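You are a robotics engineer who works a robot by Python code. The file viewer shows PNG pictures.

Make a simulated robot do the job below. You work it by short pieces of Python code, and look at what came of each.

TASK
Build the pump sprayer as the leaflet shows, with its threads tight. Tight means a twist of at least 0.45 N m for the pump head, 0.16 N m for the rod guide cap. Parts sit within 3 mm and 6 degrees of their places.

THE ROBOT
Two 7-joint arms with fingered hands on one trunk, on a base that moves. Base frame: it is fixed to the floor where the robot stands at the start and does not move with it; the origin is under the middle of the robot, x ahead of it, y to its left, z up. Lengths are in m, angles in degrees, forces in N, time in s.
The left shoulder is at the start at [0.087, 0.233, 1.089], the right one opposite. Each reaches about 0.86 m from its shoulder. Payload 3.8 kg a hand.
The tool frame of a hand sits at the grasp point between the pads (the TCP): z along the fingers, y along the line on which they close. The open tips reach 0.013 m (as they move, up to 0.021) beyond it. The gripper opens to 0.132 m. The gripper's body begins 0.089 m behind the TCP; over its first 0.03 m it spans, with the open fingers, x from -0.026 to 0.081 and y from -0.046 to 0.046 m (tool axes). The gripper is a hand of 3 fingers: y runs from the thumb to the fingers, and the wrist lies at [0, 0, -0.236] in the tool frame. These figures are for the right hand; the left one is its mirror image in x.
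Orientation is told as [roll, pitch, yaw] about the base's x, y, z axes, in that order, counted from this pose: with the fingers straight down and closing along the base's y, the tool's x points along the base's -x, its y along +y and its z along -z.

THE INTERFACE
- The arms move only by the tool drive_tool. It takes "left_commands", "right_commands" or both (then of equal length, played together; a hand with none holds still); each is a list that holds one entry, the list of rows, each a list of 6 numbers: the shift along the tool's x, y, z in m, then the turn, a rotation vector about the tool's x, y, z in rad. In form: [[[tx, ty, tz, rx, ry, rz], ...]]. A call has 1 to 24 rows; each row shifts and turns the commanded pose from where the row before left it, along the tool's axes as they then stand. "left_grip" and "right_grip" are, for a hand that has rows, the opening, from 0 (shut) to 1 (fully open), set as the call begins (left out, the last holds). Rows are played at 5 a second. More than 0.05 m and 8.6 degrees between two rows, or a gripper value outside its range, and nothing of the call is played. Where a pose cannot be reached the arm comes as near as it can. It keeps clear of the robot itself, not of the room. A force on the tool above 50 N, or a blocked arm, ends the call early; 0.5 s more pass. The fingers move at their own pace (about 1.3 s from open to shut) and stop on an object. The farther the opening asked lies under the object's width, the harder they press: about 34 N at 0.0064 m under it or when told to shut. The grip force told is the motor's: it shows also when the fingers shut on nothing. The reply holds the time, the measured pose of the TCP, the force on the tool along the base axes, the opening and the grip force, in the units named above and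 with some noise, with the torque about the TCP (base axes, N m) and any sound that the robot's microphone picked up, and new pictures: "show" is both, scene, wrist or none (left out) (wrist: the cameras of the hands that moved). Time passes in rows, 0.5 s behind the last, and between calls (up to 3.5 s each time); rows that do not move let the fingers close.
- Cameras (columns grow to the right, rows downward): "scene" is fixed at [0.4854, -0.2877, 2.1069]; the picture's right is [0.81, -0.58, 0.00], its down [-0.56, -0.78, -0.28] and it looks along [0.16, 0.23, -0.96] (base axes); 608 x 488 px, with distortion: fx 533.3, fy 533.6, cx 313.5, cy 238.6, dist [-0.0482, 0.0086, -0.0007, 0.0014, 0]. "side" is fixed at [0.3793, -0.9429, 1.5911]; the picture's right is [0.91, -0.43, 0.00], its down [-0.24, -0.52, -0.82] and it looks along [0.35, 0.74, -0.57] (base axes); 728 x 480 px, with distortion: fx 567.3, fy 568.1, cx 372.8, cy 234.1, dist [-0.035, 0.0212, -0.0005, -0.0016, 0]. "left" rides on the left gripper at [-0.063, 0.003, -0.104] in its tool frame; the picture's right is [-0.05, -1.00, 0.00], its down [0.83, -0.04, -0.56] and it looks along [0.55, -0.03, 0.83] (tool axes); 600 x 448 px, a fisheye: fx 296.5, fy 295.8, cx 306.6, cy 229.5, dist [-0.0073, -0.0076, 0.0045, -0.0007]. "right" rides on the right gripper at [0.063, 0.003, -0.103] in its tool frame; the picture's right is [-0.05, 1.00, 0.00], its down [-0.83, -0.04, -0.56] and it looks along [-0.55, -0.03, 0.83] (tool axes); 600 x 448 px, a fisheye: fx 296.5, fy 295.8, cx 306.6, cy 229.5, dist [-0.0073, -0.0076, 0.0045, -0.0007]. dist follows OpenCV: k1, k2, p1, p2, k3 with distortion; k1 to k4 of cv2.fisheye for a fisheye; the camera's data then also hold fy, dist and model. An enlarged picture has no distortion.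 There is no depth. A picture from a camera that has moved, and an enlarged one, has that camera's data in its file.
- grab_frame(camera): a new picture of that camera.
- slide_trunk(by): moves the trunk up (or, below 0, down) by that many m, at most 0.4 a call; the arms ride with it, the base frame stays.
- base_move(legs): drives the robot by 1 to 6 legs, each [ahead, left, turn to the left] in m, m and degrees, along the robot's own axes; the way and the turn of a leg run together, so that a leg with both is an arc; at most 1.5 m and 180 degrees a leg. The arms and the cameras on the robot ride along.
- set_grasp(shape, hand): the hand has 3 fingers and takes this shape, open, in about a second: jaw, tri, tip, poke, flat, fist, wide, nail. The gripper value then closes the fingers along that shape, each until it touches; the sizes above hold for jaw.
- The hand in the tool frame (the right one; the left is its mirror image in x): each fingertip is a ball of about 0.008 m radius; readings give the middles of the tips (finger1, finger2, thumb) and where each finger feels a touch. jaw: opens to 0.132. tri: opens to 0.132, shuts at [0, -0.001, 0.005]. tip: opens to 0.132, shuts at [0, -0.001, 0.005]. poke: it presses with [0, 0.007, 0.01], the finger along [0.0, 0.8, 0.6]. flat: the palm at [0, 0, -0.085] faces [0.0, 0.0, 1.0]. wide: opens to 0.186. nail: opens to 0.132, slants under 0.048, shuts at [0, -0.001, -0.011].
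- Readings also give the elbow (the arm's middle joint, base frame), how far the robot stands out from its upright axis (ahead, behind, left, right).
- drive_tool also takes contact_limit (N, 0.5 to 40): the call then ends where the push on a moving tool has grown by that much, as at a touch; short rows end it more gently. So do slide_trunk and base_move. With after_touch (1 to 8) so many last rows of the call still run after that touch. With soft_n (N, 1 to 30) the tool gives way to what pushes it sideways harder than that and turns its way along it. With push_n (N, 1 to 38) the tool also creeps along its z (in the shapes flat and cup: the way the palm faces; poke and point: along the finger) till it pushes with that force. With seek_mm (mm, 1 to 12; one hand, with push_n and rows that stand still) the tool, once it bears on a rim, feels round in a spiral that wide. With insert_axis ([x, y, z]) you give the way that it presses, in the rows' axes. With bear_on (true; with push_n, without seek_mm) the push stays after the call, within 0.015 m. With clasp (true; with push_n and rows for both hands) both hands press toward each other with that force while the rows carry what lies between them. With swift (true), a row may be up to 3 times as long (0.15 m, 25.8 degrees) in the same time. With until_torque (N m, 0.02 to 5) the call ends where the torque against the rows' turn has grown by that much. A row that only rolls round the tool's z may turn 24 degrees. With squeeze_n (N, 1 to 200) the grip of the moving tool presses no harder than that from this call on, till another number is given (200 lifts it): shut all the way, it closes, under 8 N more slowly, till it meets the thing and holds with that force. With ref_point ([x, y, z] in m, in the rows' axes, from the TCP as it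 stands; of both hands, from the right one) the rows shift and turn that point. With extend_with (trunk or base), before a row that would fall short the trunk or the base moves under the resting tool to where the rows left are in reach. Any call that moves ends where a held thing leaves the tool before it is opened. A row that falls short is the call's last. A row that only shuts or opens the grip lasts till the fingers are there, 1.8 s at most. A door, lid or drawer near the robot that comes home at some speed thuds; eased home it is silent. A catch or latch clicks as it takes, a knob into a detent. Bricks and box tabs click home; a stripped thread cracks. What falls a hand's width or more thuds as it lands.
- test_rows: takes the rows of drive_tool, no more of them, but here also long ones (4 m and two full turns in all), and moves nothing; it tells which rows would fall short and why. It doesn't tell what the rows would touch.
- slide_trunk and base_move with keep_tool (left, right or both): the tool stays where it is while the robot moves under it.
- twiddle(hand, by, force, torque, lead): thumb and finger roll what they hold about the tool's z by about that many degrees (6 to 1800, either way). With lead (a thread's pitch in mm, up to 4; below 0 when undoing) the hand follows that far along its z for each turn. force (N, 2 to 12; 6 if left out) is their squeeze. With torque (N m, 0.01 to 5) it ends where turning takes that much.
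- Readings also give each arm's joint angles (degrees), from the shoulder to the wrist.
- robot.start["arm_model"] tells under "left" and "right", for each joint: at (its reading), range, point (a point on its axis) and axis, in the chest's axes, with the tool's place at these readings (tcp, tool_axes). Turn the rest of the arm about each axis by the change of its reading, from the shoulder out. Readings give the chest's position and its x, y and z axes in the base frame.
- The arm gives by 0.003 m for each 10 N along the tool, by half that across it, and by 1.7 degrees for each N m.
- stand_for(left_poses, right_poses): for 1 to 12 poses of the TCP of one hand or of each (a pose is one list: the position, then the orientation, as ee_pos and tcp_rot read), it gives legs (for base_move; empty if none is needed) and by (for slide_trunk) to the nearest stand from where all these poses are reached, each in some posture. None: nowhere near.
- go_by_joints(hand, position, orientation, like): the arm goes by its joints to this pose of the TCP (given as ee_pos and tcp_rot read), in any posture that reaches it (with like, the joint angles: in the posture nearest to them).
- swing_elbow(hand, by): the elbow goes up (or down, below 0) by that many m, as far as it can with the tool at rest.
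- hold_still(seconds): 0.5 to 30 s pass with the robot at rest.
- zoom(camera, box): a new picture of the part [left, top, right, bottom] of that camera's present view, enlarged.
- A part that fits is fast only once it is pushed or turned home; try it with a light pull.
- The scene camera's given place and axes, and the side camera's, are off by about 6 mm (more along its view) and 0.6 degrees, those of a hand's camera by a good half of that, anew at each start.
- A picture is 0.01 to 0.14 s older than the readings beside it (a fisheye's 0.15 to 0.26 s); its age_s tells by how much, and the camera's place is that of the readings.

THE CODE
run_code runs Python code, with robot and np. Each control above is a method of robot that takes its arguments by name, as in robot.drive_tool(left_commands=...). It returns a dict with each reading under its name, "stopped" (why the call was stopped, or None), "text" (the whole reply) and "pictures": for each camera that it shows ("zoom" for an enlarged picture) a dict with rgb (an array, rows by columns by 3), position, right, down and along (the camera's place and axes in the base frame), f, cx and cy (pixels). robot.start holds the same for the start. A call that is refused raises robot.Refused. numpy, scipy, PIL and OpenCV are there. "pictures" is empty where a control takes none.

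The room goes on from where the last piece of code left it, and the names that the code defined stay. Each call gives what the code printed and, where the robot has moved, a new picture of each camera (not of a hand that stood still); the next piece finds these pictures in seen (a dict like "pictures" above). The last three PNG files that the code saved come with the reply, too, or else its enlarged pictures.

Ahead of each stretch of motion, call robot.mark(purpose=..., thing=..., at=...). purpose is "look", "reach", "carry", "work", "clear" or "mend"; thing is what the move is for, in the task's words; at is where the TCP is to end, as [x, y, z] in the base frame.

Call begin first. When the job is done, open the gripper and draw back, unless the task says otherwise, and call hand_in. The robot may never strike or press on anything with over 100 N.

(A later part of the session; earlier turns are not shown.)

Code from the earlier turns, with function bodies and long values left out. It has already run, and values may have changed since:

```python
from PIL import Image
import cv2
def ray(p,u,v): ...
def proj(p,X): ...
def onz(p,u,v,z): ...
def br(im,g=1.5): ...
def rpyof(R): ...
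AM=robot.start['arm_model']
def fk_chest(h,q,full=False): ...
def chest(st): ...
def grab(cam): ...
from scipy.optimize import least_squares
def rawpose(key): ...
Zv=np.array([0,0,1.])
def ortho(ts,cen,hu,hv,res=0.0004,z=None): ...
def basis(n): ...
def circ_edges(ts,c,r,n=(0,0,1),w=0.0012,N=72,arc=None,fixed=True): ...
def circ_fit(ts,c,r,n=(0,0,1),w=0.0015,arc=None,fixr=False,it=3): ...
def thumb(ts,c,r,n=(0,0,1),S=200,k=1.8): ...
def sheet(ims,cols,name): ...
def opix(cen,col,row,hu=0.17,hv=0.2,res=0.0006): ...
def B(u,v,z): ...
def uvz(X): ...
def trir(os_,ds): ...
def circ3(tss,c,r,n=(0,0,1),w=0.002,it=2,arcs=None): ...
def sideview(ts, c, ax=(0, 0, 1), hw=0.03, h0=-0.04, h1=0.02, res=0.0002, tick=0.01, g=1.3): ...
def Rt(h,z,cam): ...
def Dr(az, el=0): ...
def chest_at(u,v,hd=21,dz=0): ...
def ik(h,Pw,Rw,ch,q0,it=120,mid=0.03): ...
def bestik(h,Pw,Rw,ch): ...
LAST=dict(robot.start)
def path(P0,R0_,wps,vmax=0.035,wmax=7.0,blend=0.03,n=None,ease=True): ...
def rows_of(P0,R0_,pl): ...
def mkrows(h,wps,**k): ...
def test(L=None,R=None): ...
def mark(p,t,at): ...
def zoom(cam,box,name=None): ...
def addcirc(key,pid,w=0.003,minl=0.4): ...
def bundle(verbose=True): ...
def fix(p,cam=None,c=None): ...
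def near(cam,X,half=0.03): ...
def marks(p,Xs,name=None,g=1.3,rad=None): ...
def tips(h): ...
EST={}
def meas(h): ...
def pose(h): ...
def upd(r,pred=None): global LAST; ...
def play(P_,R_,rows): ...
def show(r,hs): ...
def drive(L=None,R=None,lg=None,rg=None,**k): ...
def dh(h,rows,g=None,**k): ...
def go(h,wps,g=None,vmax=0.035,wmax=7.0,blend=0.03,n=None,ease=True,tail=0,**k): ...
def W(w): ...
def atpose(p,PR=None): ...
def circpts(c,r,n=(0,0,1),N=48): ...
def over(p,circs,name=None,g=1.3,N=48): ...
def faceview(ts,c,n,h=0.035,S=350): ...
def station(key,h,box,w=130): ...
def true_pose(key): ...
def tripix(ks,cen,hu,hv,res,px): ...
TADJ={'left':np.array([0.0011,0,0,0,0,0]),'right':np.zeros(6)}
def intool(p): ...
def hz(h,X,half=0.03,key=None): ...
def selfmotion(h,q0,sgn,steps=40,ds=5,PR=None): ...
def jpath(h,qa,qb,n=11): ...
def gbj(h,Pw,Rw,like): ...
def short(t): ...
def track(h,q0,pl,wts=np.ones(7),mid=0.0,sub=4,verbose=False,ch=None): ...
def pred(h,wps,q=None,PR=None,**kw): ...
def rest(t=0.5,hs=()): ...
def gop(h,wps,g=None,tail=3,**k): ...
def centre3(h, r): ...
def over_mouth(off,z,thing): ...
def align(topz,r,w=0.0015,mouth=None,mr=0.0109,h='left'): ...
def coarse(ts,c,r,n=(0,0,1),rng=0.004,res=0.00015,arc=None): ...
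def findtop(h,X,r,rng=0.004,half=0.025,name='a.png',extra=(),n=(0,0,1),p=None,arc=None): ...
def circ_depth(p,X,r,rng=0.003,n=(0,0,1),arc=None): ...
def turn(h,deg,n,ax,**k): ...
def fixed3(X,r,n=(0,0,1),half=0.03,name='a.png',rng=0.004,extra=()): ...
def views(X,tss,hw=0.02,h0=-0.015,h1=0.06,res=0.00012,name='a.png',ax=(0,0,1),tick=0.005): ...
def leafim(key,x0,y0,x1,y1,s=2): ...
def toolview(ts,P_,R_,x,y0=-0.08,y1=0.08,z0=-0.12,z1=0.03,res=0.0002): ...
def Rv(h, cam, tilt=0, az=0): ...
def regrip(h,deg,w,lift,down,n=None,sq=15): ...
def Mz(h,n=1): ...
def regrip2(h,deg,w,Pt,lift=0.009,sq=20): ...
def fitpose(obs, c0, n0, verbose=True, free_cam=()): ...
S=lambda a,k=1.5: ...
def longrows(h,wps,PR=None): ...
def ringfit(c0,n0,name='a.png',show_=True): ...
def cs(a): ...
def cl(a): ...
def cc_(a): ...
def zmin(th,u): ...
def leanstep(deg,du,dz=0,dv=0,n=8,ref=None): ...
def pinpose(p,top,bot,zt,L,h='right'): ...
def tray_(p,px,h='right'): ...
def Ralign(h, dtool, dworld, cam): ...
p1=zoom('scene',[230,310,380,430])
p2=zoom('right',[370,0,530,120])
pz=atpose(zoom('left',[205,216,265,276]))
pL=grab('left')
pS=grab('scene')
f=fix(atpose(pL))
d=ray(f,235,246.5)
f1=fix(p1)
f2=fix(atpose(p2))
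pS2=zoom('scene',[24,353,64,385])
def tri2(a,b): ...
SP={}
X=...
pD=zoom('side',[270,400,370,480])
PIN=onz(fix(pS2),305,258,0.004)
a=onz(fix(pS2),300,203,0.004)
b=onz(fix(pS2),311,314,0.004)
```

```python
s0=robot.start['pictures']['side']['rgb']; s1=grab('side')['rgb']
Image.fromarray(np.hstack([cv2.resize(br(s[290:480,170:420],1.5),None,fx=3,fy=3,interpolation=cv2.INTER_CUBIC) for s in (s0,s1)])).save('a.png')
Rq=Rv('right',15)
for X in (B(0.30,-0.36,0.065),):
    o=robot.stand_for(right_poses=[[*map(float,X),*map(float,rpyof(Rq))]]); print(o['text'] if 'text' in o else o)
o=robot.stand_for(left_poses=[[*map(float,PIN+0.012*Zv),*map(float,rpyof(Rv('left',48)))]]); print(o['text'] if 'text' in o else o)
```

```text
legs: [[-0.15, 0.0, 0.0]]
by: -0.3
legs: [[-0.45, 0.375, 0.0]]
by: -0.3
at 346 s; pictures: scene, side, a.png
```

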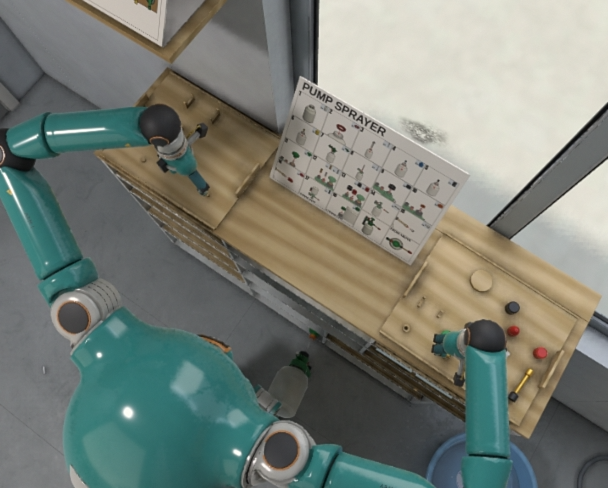

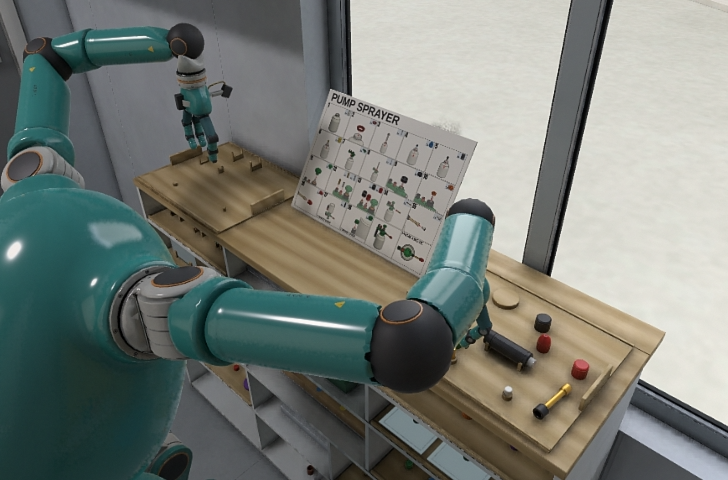

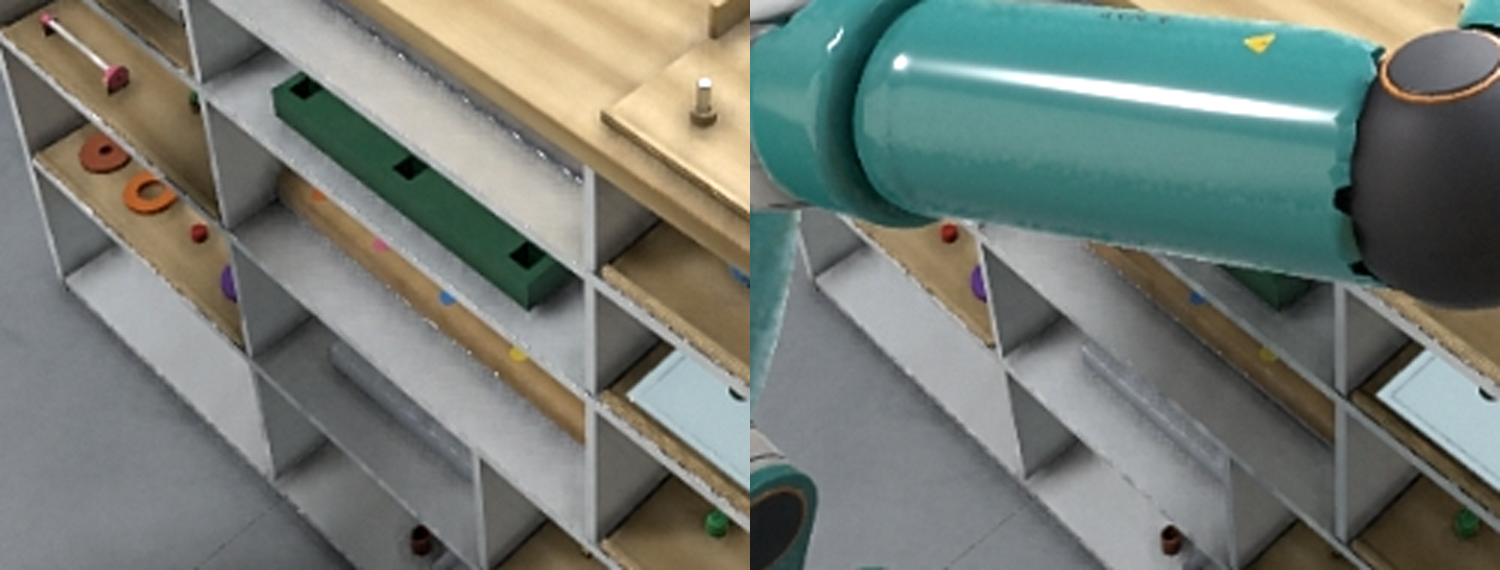

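```python
P_,R_=pose('right')
mark('mend','pump sprayer',B(0.30,-0.55,1.0))
r=gop('right',[(P_+0.03*Zv,R_,0.02),(B(0.60,-0.60,0.99),Rv('right',140))],tail=0)
def bmove(legs,**k):
    r=robot.base_move(legs=legs,**k); EST.clear(); upd(r); show(r,['left','right'])
    x,y,hd=LAST['robot x, y, heading']; print('base uv',uvz(np.array([x,y,0]))[:2].round(3),hd,'stands out',LAST['stands out']); return r
r=bmove([[-0.30,0,0]],contact_limit=10)
p1=zoom('scene',[210,310,380,446]); Image.fromarray(br(p1['rgb'],1.6)).resize((1216,972),Image.BICUBIC).save('a.png')
```

```text
right t 349.2 uvz [ 0.6007 -0.6     0.9898] rot [0.0, -0.2, -18.9] F [ 0.2 -0.4  0.2] M [-0.02  0.02 -0.03] w 0.0156 g 0.1 q [116.2, 102.0, -73.3, 109.0, 108.8, -97.8, -14.6]
left t 355.6 uvz [0.2857 0.0499 1.0253] rot [0.0, 0.0, 11.0] F [ 1.1 -0.1 -0.4] M [-0.02  0.04  0.  ] w 0.0682 g 0.0 q [141.4, 90.6, -91.1, 115.4, -63.0, 95.6, -45.8]
right t 355.6 uvz [ 0.3015 -0.6004  0.9892] rot [-0.2, -0.2, -18.9] F [-0.4 -0.2  0. ] M [ 0.03 -0.04  0.01] w 0.0156 g 0.1 q [116.2, 102.1, -73.2, 109.1, 108.8, -97.8, -14.8]
base uv [-0.139 -0.217] 20.9 stands out [0.514, 0.28, 0.565, 0.602]
at 356 s; pictures: scene, right, left, side, a.png
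```

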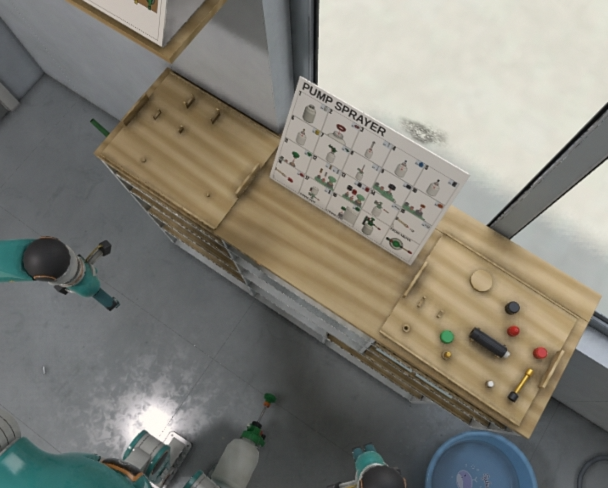

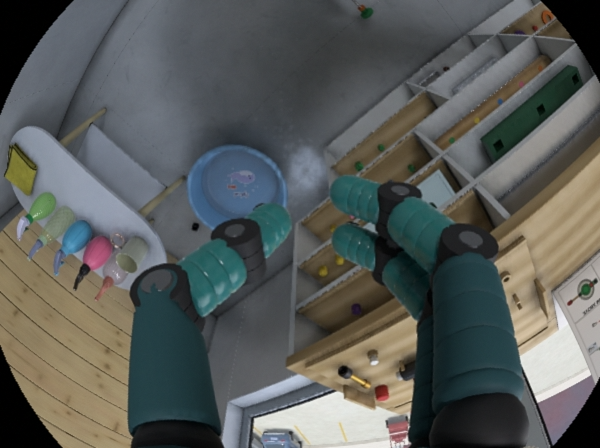

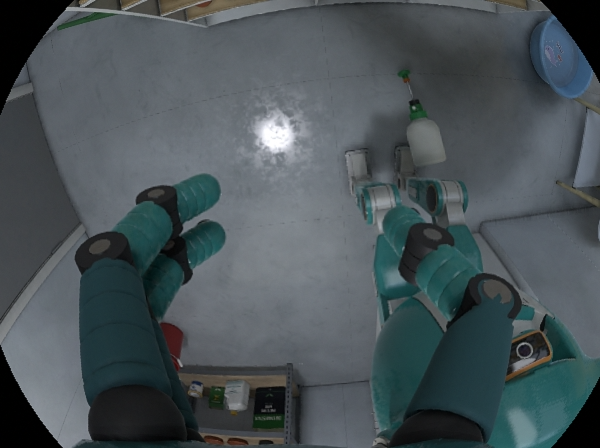

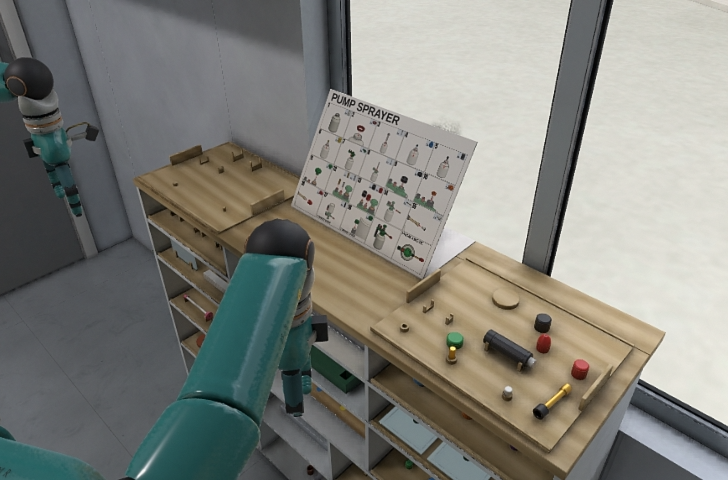

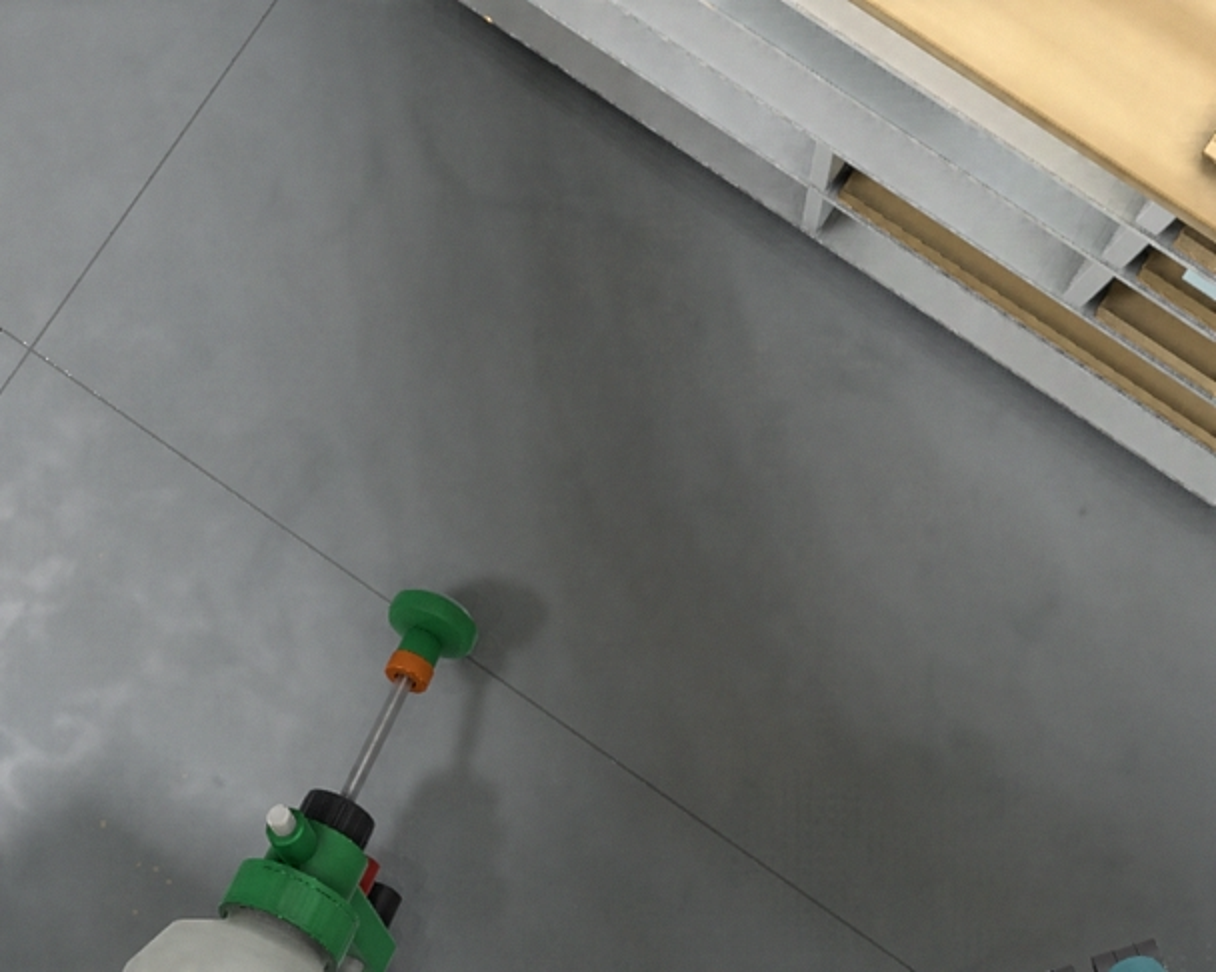

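```python
p1=zoom('scene',[180,380,312,486]); Image.fromarray(br(p1['rgb'],1.5)).resize((p1['rgb'].shape[1]*2,p1['rgb'].shape[0]*2),Image.BICUBIC).save('a.png')
p2=atpose(zoom('left',[340,55,500,215])); p2['sc']=TADJ['left']; Image.fromarray(br(p2['rgb'],1.5)).resize((1200,1200),Image.BICUBIC).save('b.png')
print(p1['rgb'].shape,p2['rgb'].shape)
print(LAST['text'])
```

```text
(486, 608, 3) (600, 600, 3)
time: 355.6
left_ee_pos: [0.2487, 0.1486, 1.0257]
left_tcp_rot: [0.0, 0.0, 11.0]
left_ft_force: [1.1, 0.3, -0.4]
left_moment: [-0.03, 0.03, 0.0]
left_gripper_width: 0.0682
left_grip_force: 0.0
left_shape: jaw
left_fingertips: [[-0.0121, 0.0415, 0.0046], [0.0131, 0.0421, 0.0049], [-0.0001, -0.044, 0.004]]
left_joint angles: [141.4, 90.6, -91.1, 115.4, -63.0, 95.6, -45.8]
left_elbow: [-0.013, 0.2924, 1.2207]
right_ee_pos: [0.4964, -0.4531, 0.9893]
right_tcp_rot: [-0.2, -0.2, -18.9]
right_ft_force: [-0.3, -0.3, 0.0]
right_moment: [0.04, -0.03, 0.01]
right_gripper_width: 0.0156
right_grip_force: 0.1
right_shape: tip
right_fingertips: [[0.012, 0.0158, 0.0051], [-0.0114, 0.0164, 0.006], [0.0011, -0.0172, 0.0037]]
right_joint angles: [116.2, 102.1, -73.2, 109.1, 108.8, -97.8, -14.8]
right_elbow: [0.3096, -0.6814, 1.1747]
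trunk travel left (down, up): [-0.378, 0.104]
robot x, y, heading: [-0.0517, -0.252, 20.9]
stands out: [0.514, 0.28, 0.565, 0.602]
chest position: [-0.0146, -0.2382, 1.0762]
chest axes: [[0.8354, 0.321, -0.4462], [-0.3587, 0.9335, 0.0], [0.4165, 0.16, 0.8949]]
at 356 s; pictures: a.png, b.png
```

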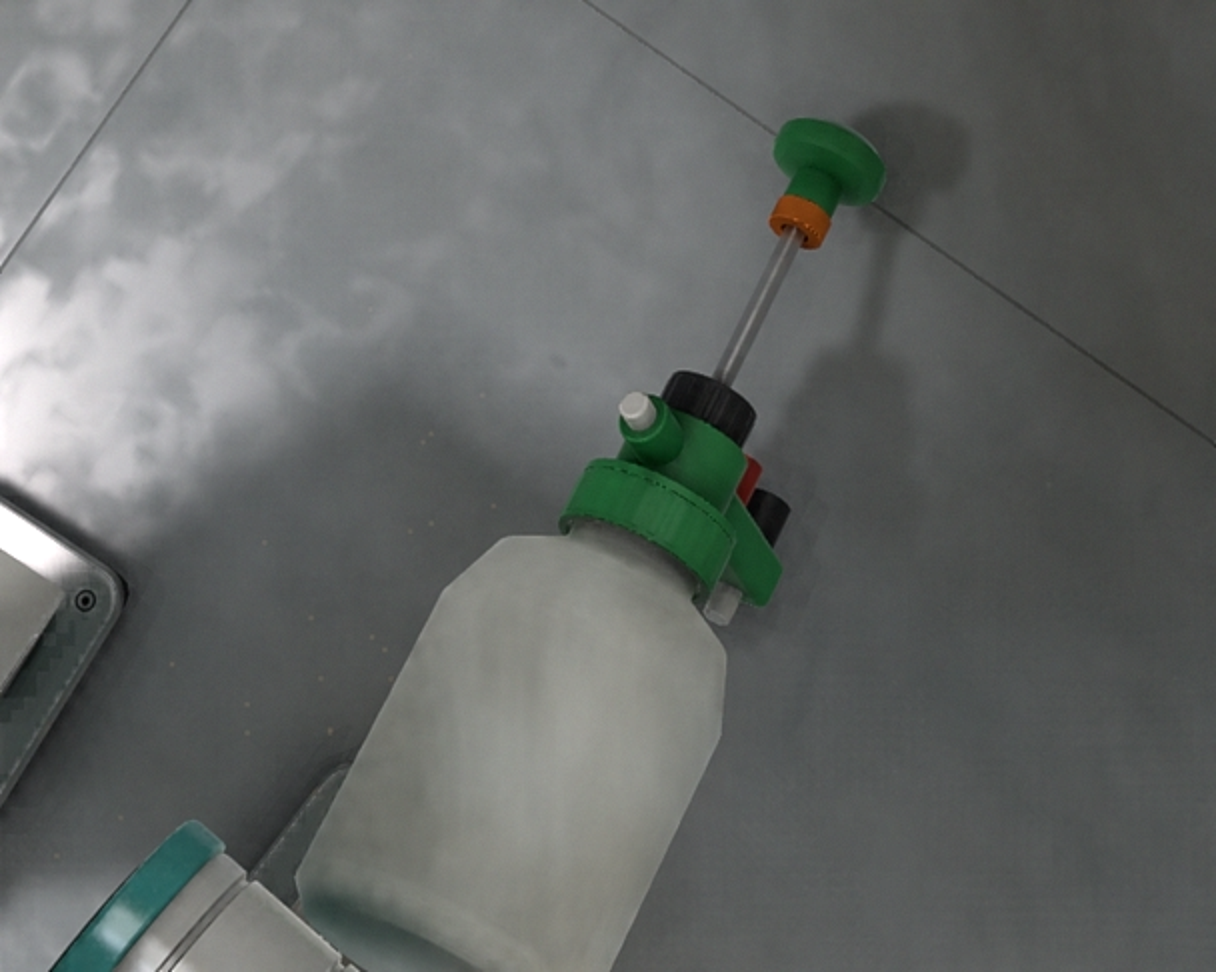

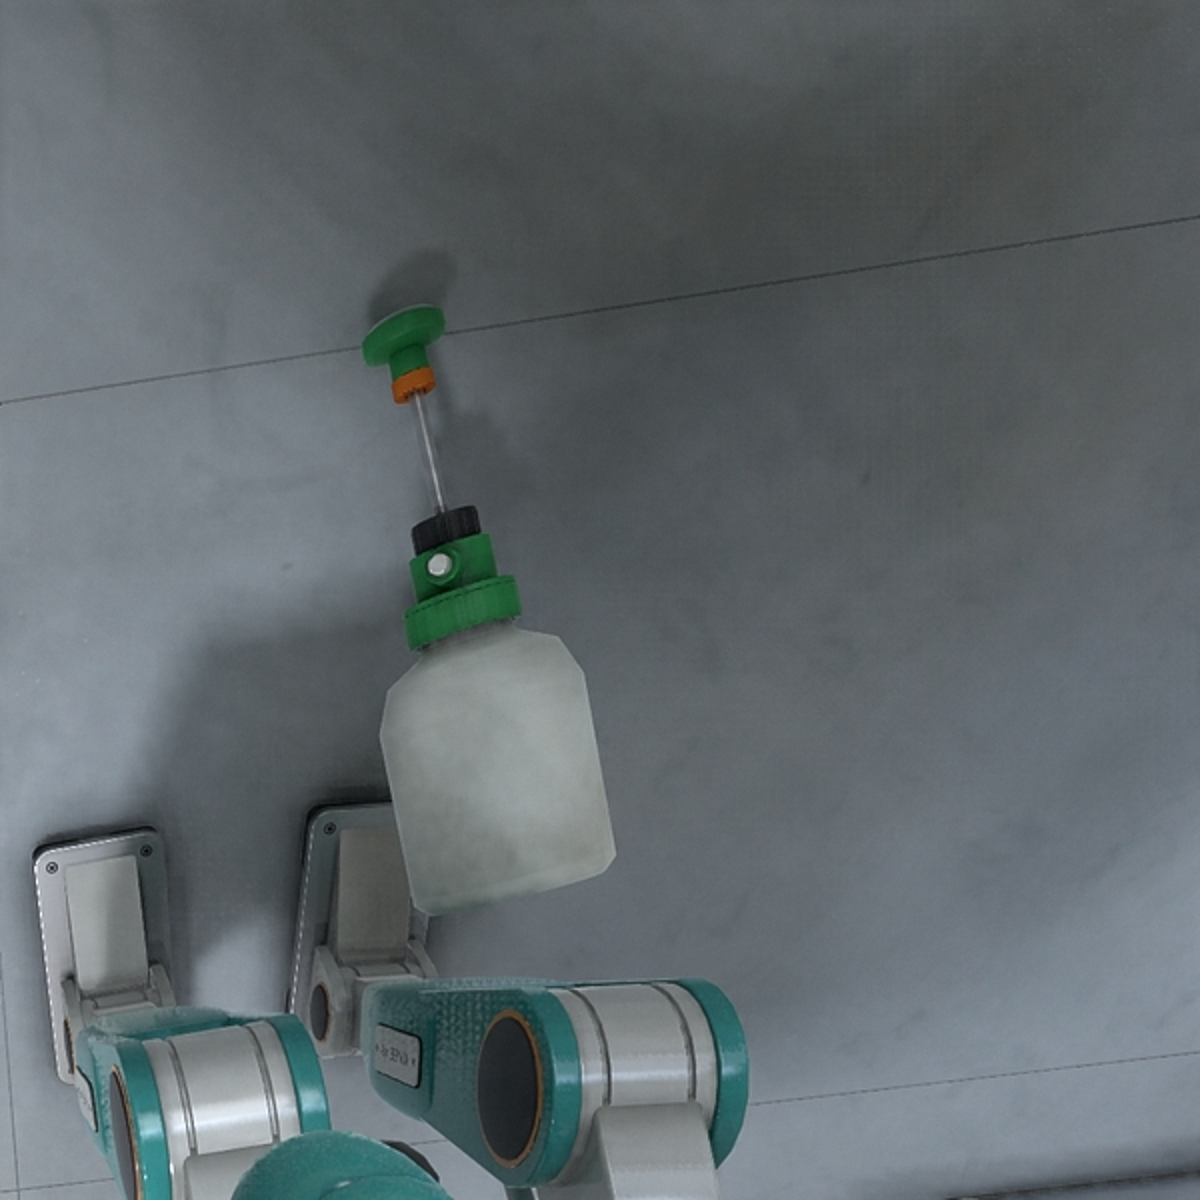

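```python
f1=fix(p1); f2=fix(p2)
def tri2(a,b):
    X,e=trir([f1['position'],f2['position']],[ray(f1,a[0]/2,a[1]/2),ray(f2,b[0]/2,b[1]/2)]); return X,e
for nm,a,b in (('spigot',(636,408),(440,563)),('knob',(830,163),(404,336)),('ring',(800,222),(413,385)),('cap',(710,410),(447,531)),('skirt',(648,530),(463,610)),('shoulder',(582,665),(482,700))):
    X,e=tri2(a,b); SP[nm]=X; print(nm,uvz(X).round(3),e)
axs=SP['knob']-SP['skirt']; axs/=np.linalg.norm(axs); print('axis',uvz(axs).round(3),'tilt',np.degrees(np.arcsin(axs[2])))
base=SP['skirt']-axs*(1.0145-0.839); print('base',uvz(base))
cc=[(base+axs*t,0.06,axs) for t in (0.005,0.06,0.12)]+[(SP['skirt'],0.0335,axs),(SP['knob'],0.0243,axs)]
Image.fromarray(np.hstack([over(p1,cc),over(p2,cc)[:486]])).save('a.png')
for t in (0,0.06,0.12):
    lo=base+axs*t; dn=-Zv+axs*axs[2]; dn/=np.linalg.norm(dn); print(t,'underside',uvz(lo+0.06*dn).round(3))
```

```text
spigot [ 0.157 -0.301  0.152] [0.03, 0.03]
knob [ 0.269 -0.303  0.047] [0.08, 0.08]
ring [ 0.243 -0.307  0.058] [0.41, 0.41]
cap [ 0.166 -0.322  0.101] [1.59, 1.59]
skirt [ 0.12  -0.33   0.119] [0.54, 0.54]
shoulder [ 0.069 -0.339  0.142] [0.79, 0.79]
axis [ 0.888  0.157 -0.432] tilt -25.609592713064806
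base [-0.0358 -0.357   0.195 ]
0 underside [-0.061 -0.362  0.141]
0.06 underside [-0.008 -0.352  0.115]
0.12 underside [ 0.045 -0.343  0.089]
at 356 s; pictures: a.png
```

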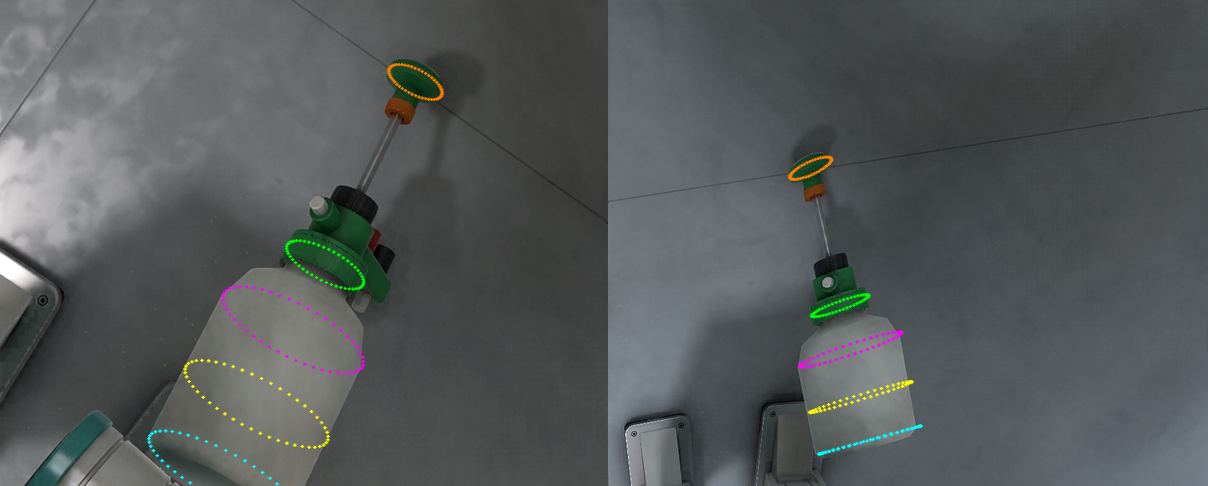

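```python
p3=zoom('scene',[100,400,240,487]); Image.fromarray(br(p3['rgb'],1.5)).resize((p3['rgb'].shape[1]*2,p3['rgb'].shape[0]*2),Image.BICUBIC).save('a.png')
p4=atpose(zoom('left',[330,140,500,310])); p4['sc']=TADJ['left']; Image.fromarray(br(p4['rgb'],1.5)).resize((1200,1200),Image.BICUBIC).save('b.png')
print(p3['rgb'].shape)
for X in (B(0.2,-0.315,0.085),B(0.13,-0.33,0.12),B(0.27,-0.303,0.05)):
    o=robot.stand_for(right_poses=[[*map(float,X),*map(float,rpyof(Rv('right',10)))]]); print(o['text'].replace('\n',' '))
```

```text
(486, 608, 3)
legs: [] by: -0.3
legs: [] by: -0.3
legs: [[0.15, 0.225, 0.0]] by: -0.3
at 356 s; pictures: scene, side, a.png, b.png
```

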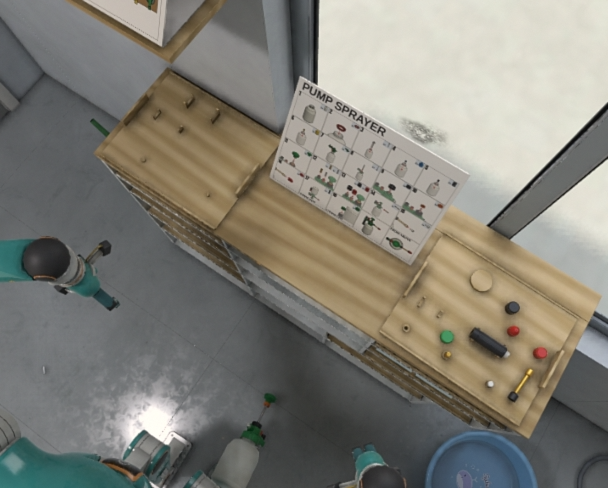

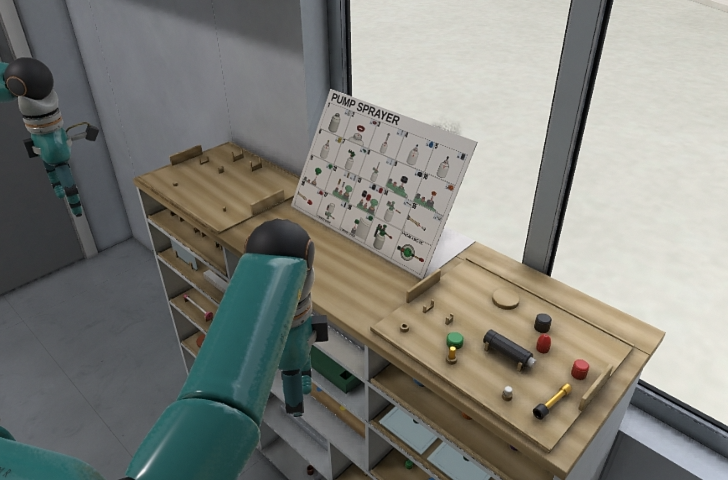

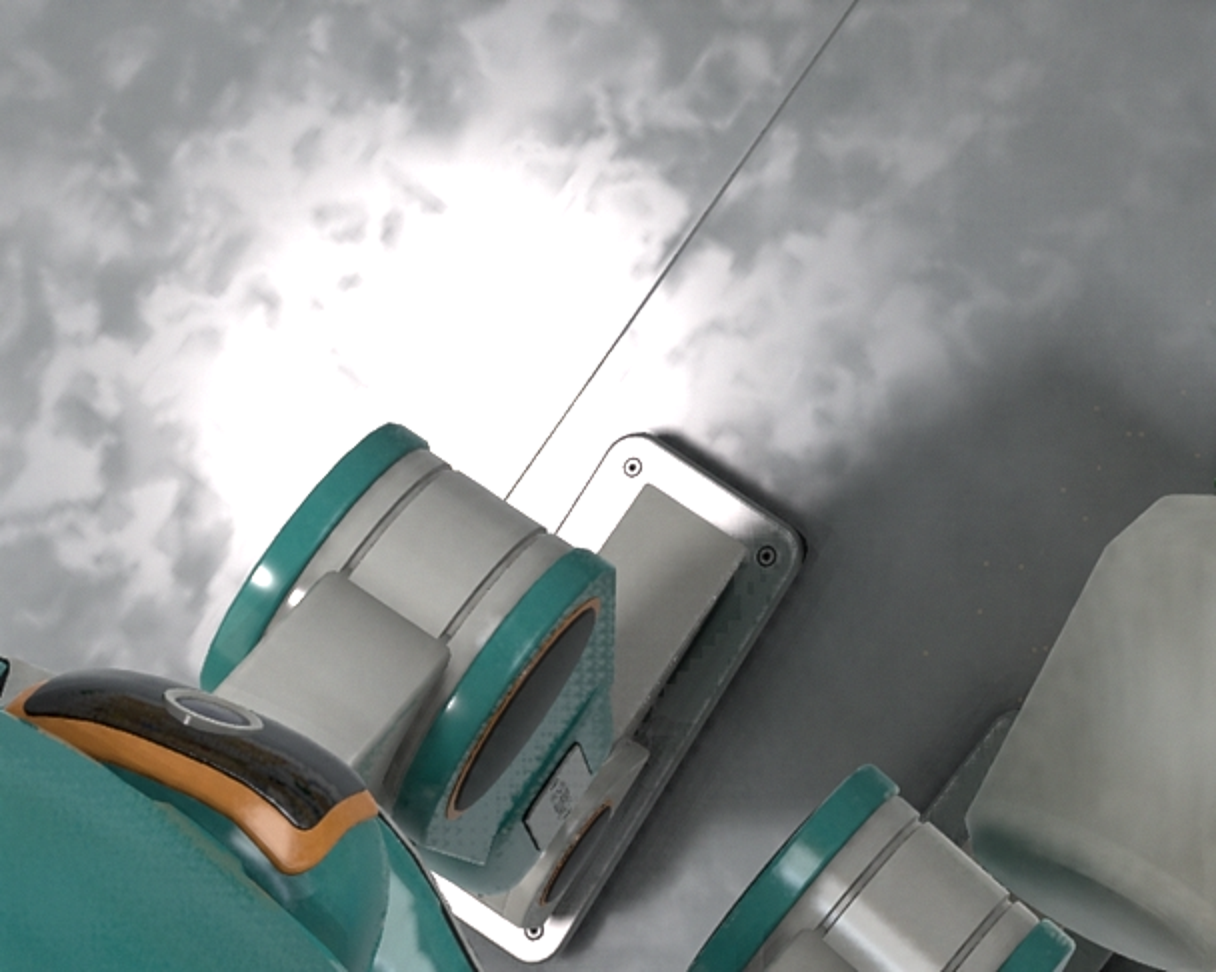

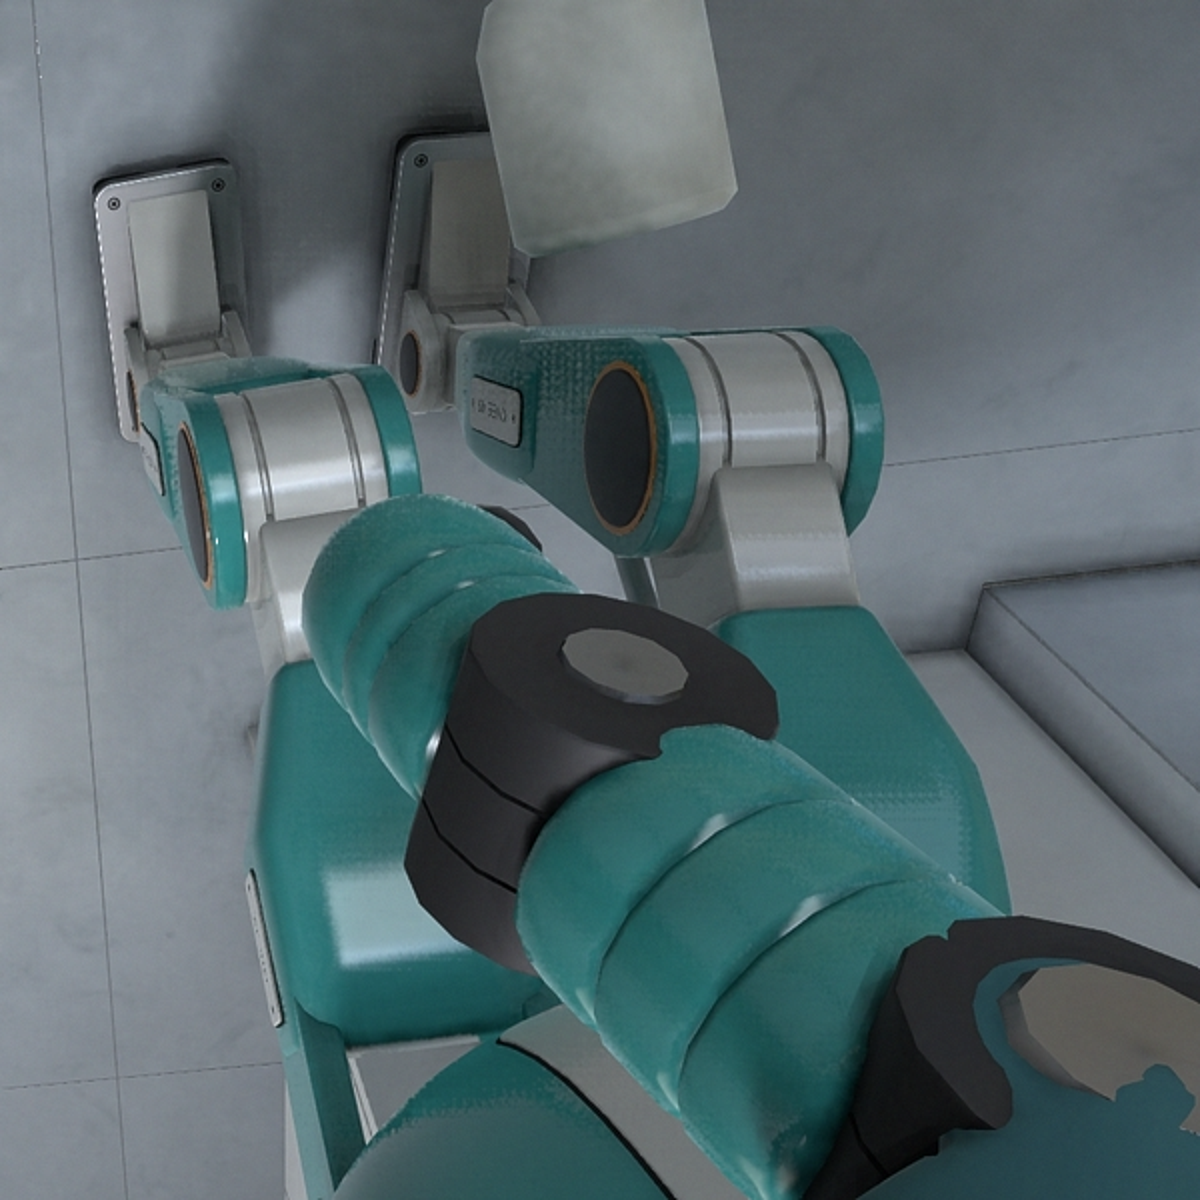

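```python
f3=fix(p3); f4=fix(p4)
for a,b in (((632,467),(114,204)),((766,556),(218,186))):
    X,e=trir([f3['position'],f4['position']],[ray(f3,a[0]/2,a[1]/2),ray(f4,b[0]/2,b[1]/2)]); print('screw',uvz(X).round(3),e)
def sym(a,b):
    def r_(x): return np.r_[proj(f3,B(x[0],-0.217+x[1],x[2]))-np.array(a)/2,proj(f4,B(x[0],-0.217-x[1],x[2]))-np.array(b)/2]
    s=least_squares(r_,[0,0.05,0.3]); return s.x.round(3),s.fun.round(1)
K,e=sym((525,707),(620,448)); A_,e2=sym((577,855),(411,364)); print('knee',K,e,'ankle',A_,e2)
Ls=np.hypot(K[0]-A_[0],K[2]-A_[2]); print('shin',Ls,'angle',np.degrees(np.arctan2(K[0]-A_[0],K[2]-A_[2])))
print('sprayer base top edge',uvz(base)+0.06*np.array([0.43,0.07,0.9]))
for ang in (20,30,40,45,50,55,60,65):
    d=np.array([np.sin(np.radians(ang)),np.cos(np.radians(ang))]); nrm=np.array([d[1],-d[0]])
    X=(uvz(base)+0.06*np.array([0.43,0.07,0.9]))[[0,2]]-A_[[0,2]]
    print(ang,'distance of base edge ahead of the shin line %.3f'%(X@nrm),'knee',(A_[[0,2]]+Ls*d).round(2),'squat ~%.2f'%(2*((K[2]-A_[2])-Ls*d[1])))
```

```text
screw [-0.049 -0.079  0.02 ] [0.79, 0.79]
screw [-0.044 -0.149  0.02 ] [0.99, 0.99]
knee [-0.053  0.051  0.422] [-0.2 -0.5 -0.6  0.5] ankle [-0.169  0.053  0.072] [-0.1 -0.2 -0.3  0.2]
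shin 0.36872211758992707 angle 18.336671424427152
sprayer base top edge [-0.01   -0.3528  0.249 ]
20 distance of base edge ahead of the shin line 0.089 knee [-0.04  0.42] squat ~0.01
30 distance of base edge ahead of the shin line 0.049 knee [0.02 0.39] squat ~0.06
40 distance of base edge ahead of the shin line 0.008 knee [0.07 0.35] squat ~0.14
45 distance of base edge ahead of the shin line -0.013 knee [0.09 0.33] squat ~0.18
50 distance of base edge ahead of the shin line -0.033 knee [0.11 0.31] squat ~0.23
55 distance of base edge ahead of the shin line -0.054 knee [0.13 0.28] squat ~0.28
60 distance of base edge ahead of the shin line -0.074 knee [0.15 0.26] squat ~0.33
65 distance of base edge ahead of the shin line -0.093 knee [0.17 0.23] squat ~0.39
at 356 s; pictures: none, as the robot has not moved
```

```python
def trunk(by,**k):
    r=robot.slide_trunk(by=by,**k); EST.clear(); upd(r); show(r,['left','right'])
    c,Rc=chest(LAST); print('chest',uvz(c).round(3),'bow',np.degrees(np.arcsin(-Rc[2,0])).round(1),LAST['trunk travel left (down, up)'],LAST['stands out']); return r
mark('mend','pump sprayer',B(0.13,-0.33,0.12))
r=trunk(-0.06)
rest(0.5)
def legpics():
    p3=zoom('scene',[110,370,300,487]); p4=atpose(zoom('left',[320,50,530,260])); p4['sc']=TADJ['left']
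    Image.fromarray(br(p3['rgb'],1.5)).resize((p3['rgb'].shape[1]*2,p3['rgb'].shape[0]*2),Image.BICUBIC).save('a.png')
    Image.fromarray(br(p4['rgb'],1.5)).resize((1200,1200),Image.BICUBIC).save('b.png'); return fix(p3),fix(p4)
f3,f4=legpics()
```

```text
left t 356.9 uvz [0.2861 0.0499 0.9661] rot [-0.2, -0.3, 10.9] F [-0.8 -0.2  0.1] M [0.   0.01 0.01] w 0.0682 g 0.1 q [105.0, 85.3, -38.0, 116.9, -68.4, 112.7, -36.5]
right t 356.9 uvz [ 0.3014 -0.6014  0.9306] rot [0.0, -0.4, -19.0] F [-0.  -0.4  0.2] M [ 0.   -0.02 -0.01] w 0.0156 g 0.0 q [81.2, 100.6, -27.3, 110.0, 106.8, -104.9, -11.8]
chest [-0.088 -0.219  1.02 ] bow 31.3 [-0.318, 0.164] [0.513, 0.285, 0.569, 0.606]
  | left_mean force: [0.35, -0.31, -0.26]
  | right_mean force: [-0.09, 0.11, -0.26]
at 357 s; pictures: scene, right, left, side, a.png, b.png
```

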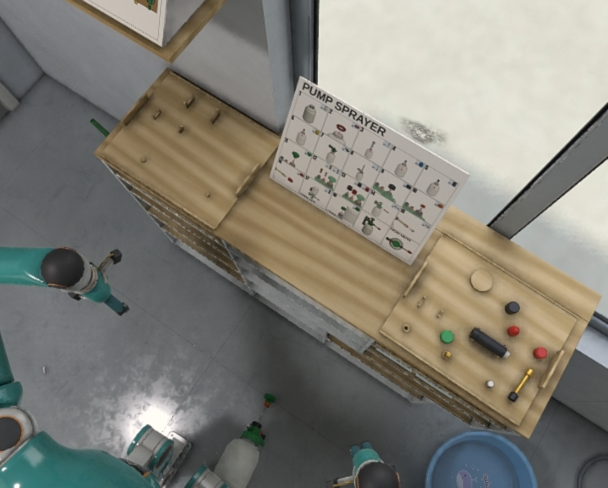

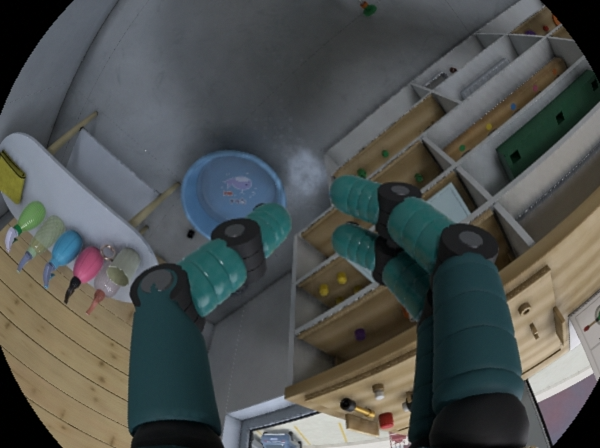

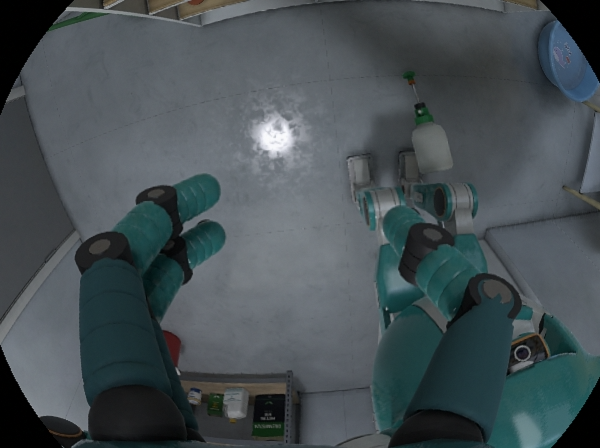

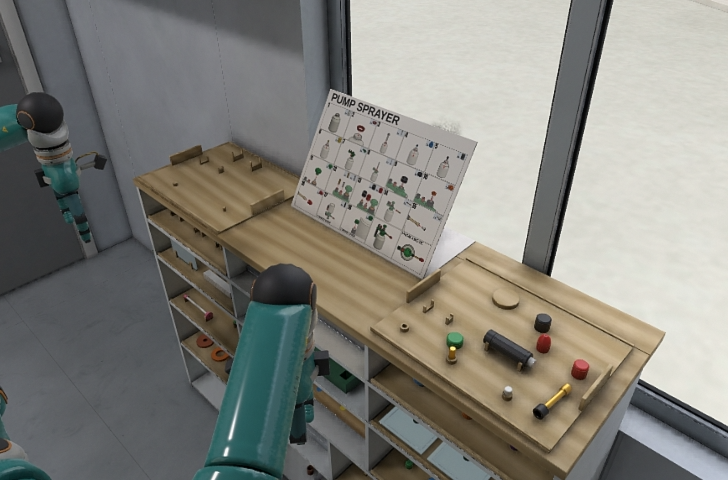

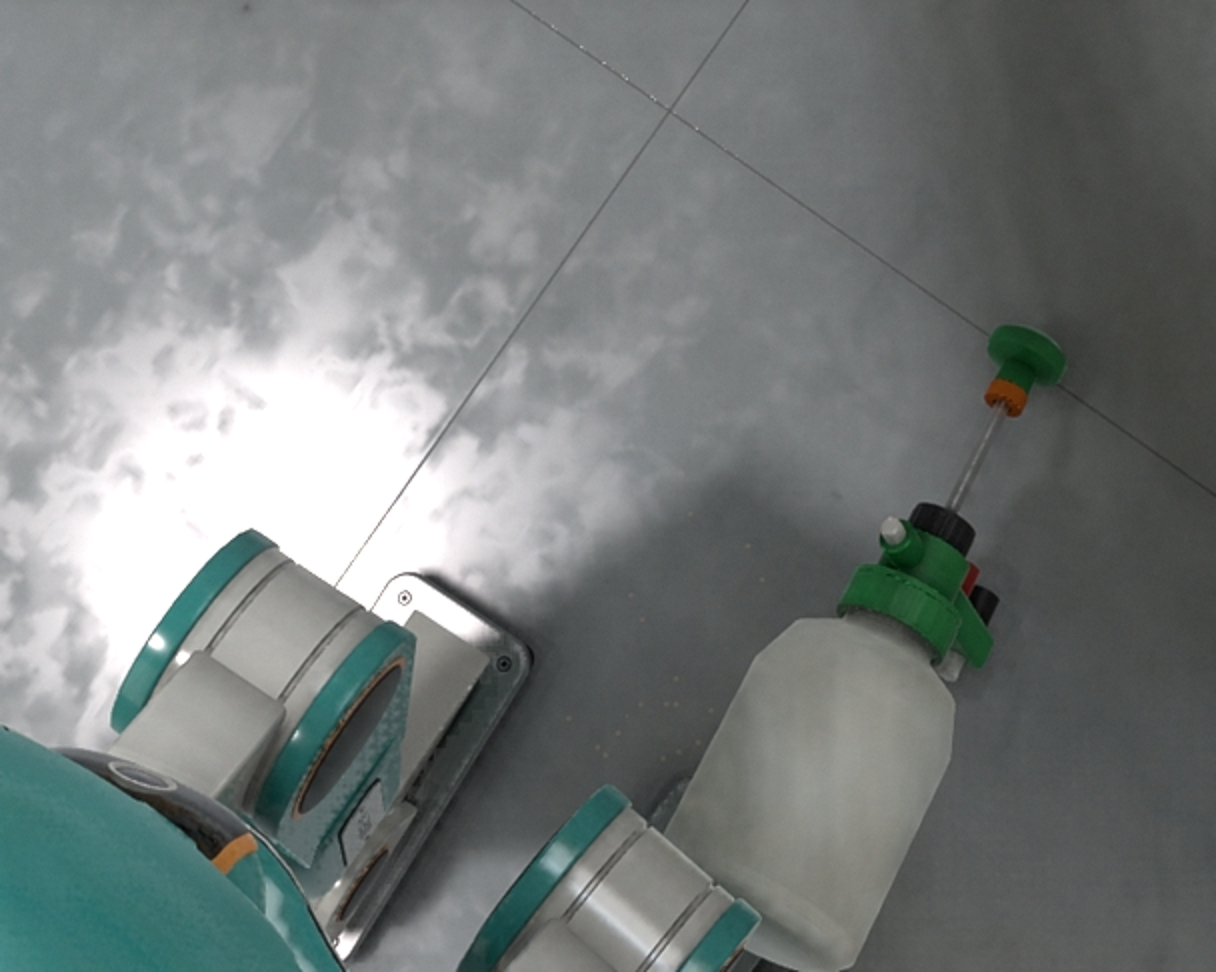

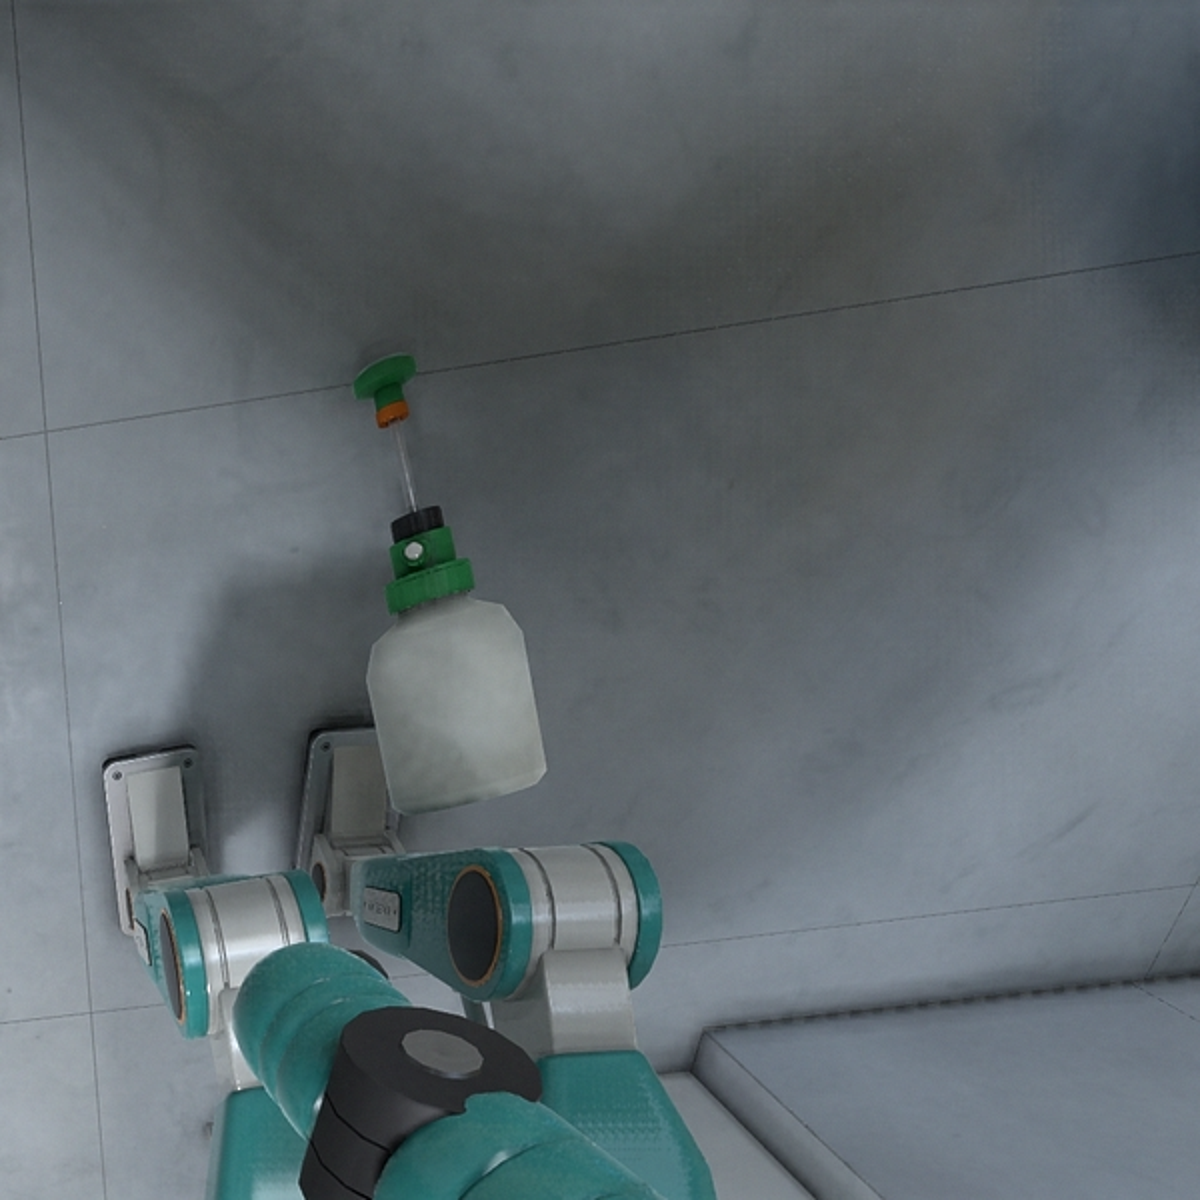

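```python
K2,e=sym((353,738),(474,925)); print(K2,e,'angle',np.degrees(np.arctan2(K2[0]-A_[0],K2[2]-A_[2])))
# squat model: shin angle a, thigh angle, bow all linear in one parameter from the straight stand
for s_ in np.arange(1,3.01,0.2):
    bow=26.5*s_; sh=18.3*s_
    print('s %.1f bow %.0f shin %.0f'%(s_,bow,sh))
c,Rc=chest(LAST)
for h in('left','right'): print(h,'shoulder',uvz(c+Rc@np.array(fk_chest(h,np.array(LAST[h+'_joint angles']),True)[2][1])).round(3),np.array(fk_chest(h,np.array(LAST[h+'_joint angles']),True)[2][1]).round(3))
```

```text
[-0.033  0.052  0.421] [-0.4 -1.4 -1.5  1.4] angle 21.29010722844172
s 1.0 bow 26 shin 18
s 1.2 bow 32 shin 22
s 1.4 bow 37 shin 26
s 1.6 bow 42 shin 29
s 1.8 bow 48 shin 33
s 2.0 bow 53 shin 37
s 2.2 bow 58 shin 40
s 2.4 bow 64 shin 44
s 2.6 bow 69 shin 48
s 2.8 bow 74 shin 51
s 3.0 bow 79 shin 55
left shoulder [-0.041  0.017  1.02 ] [0.04  0.235 0.025]
right shoulder [-0.045 -0.456  1.013] [ 0.04  -0.238  0.017]
at 357 s; pictures: none, as the robot has not moved
```

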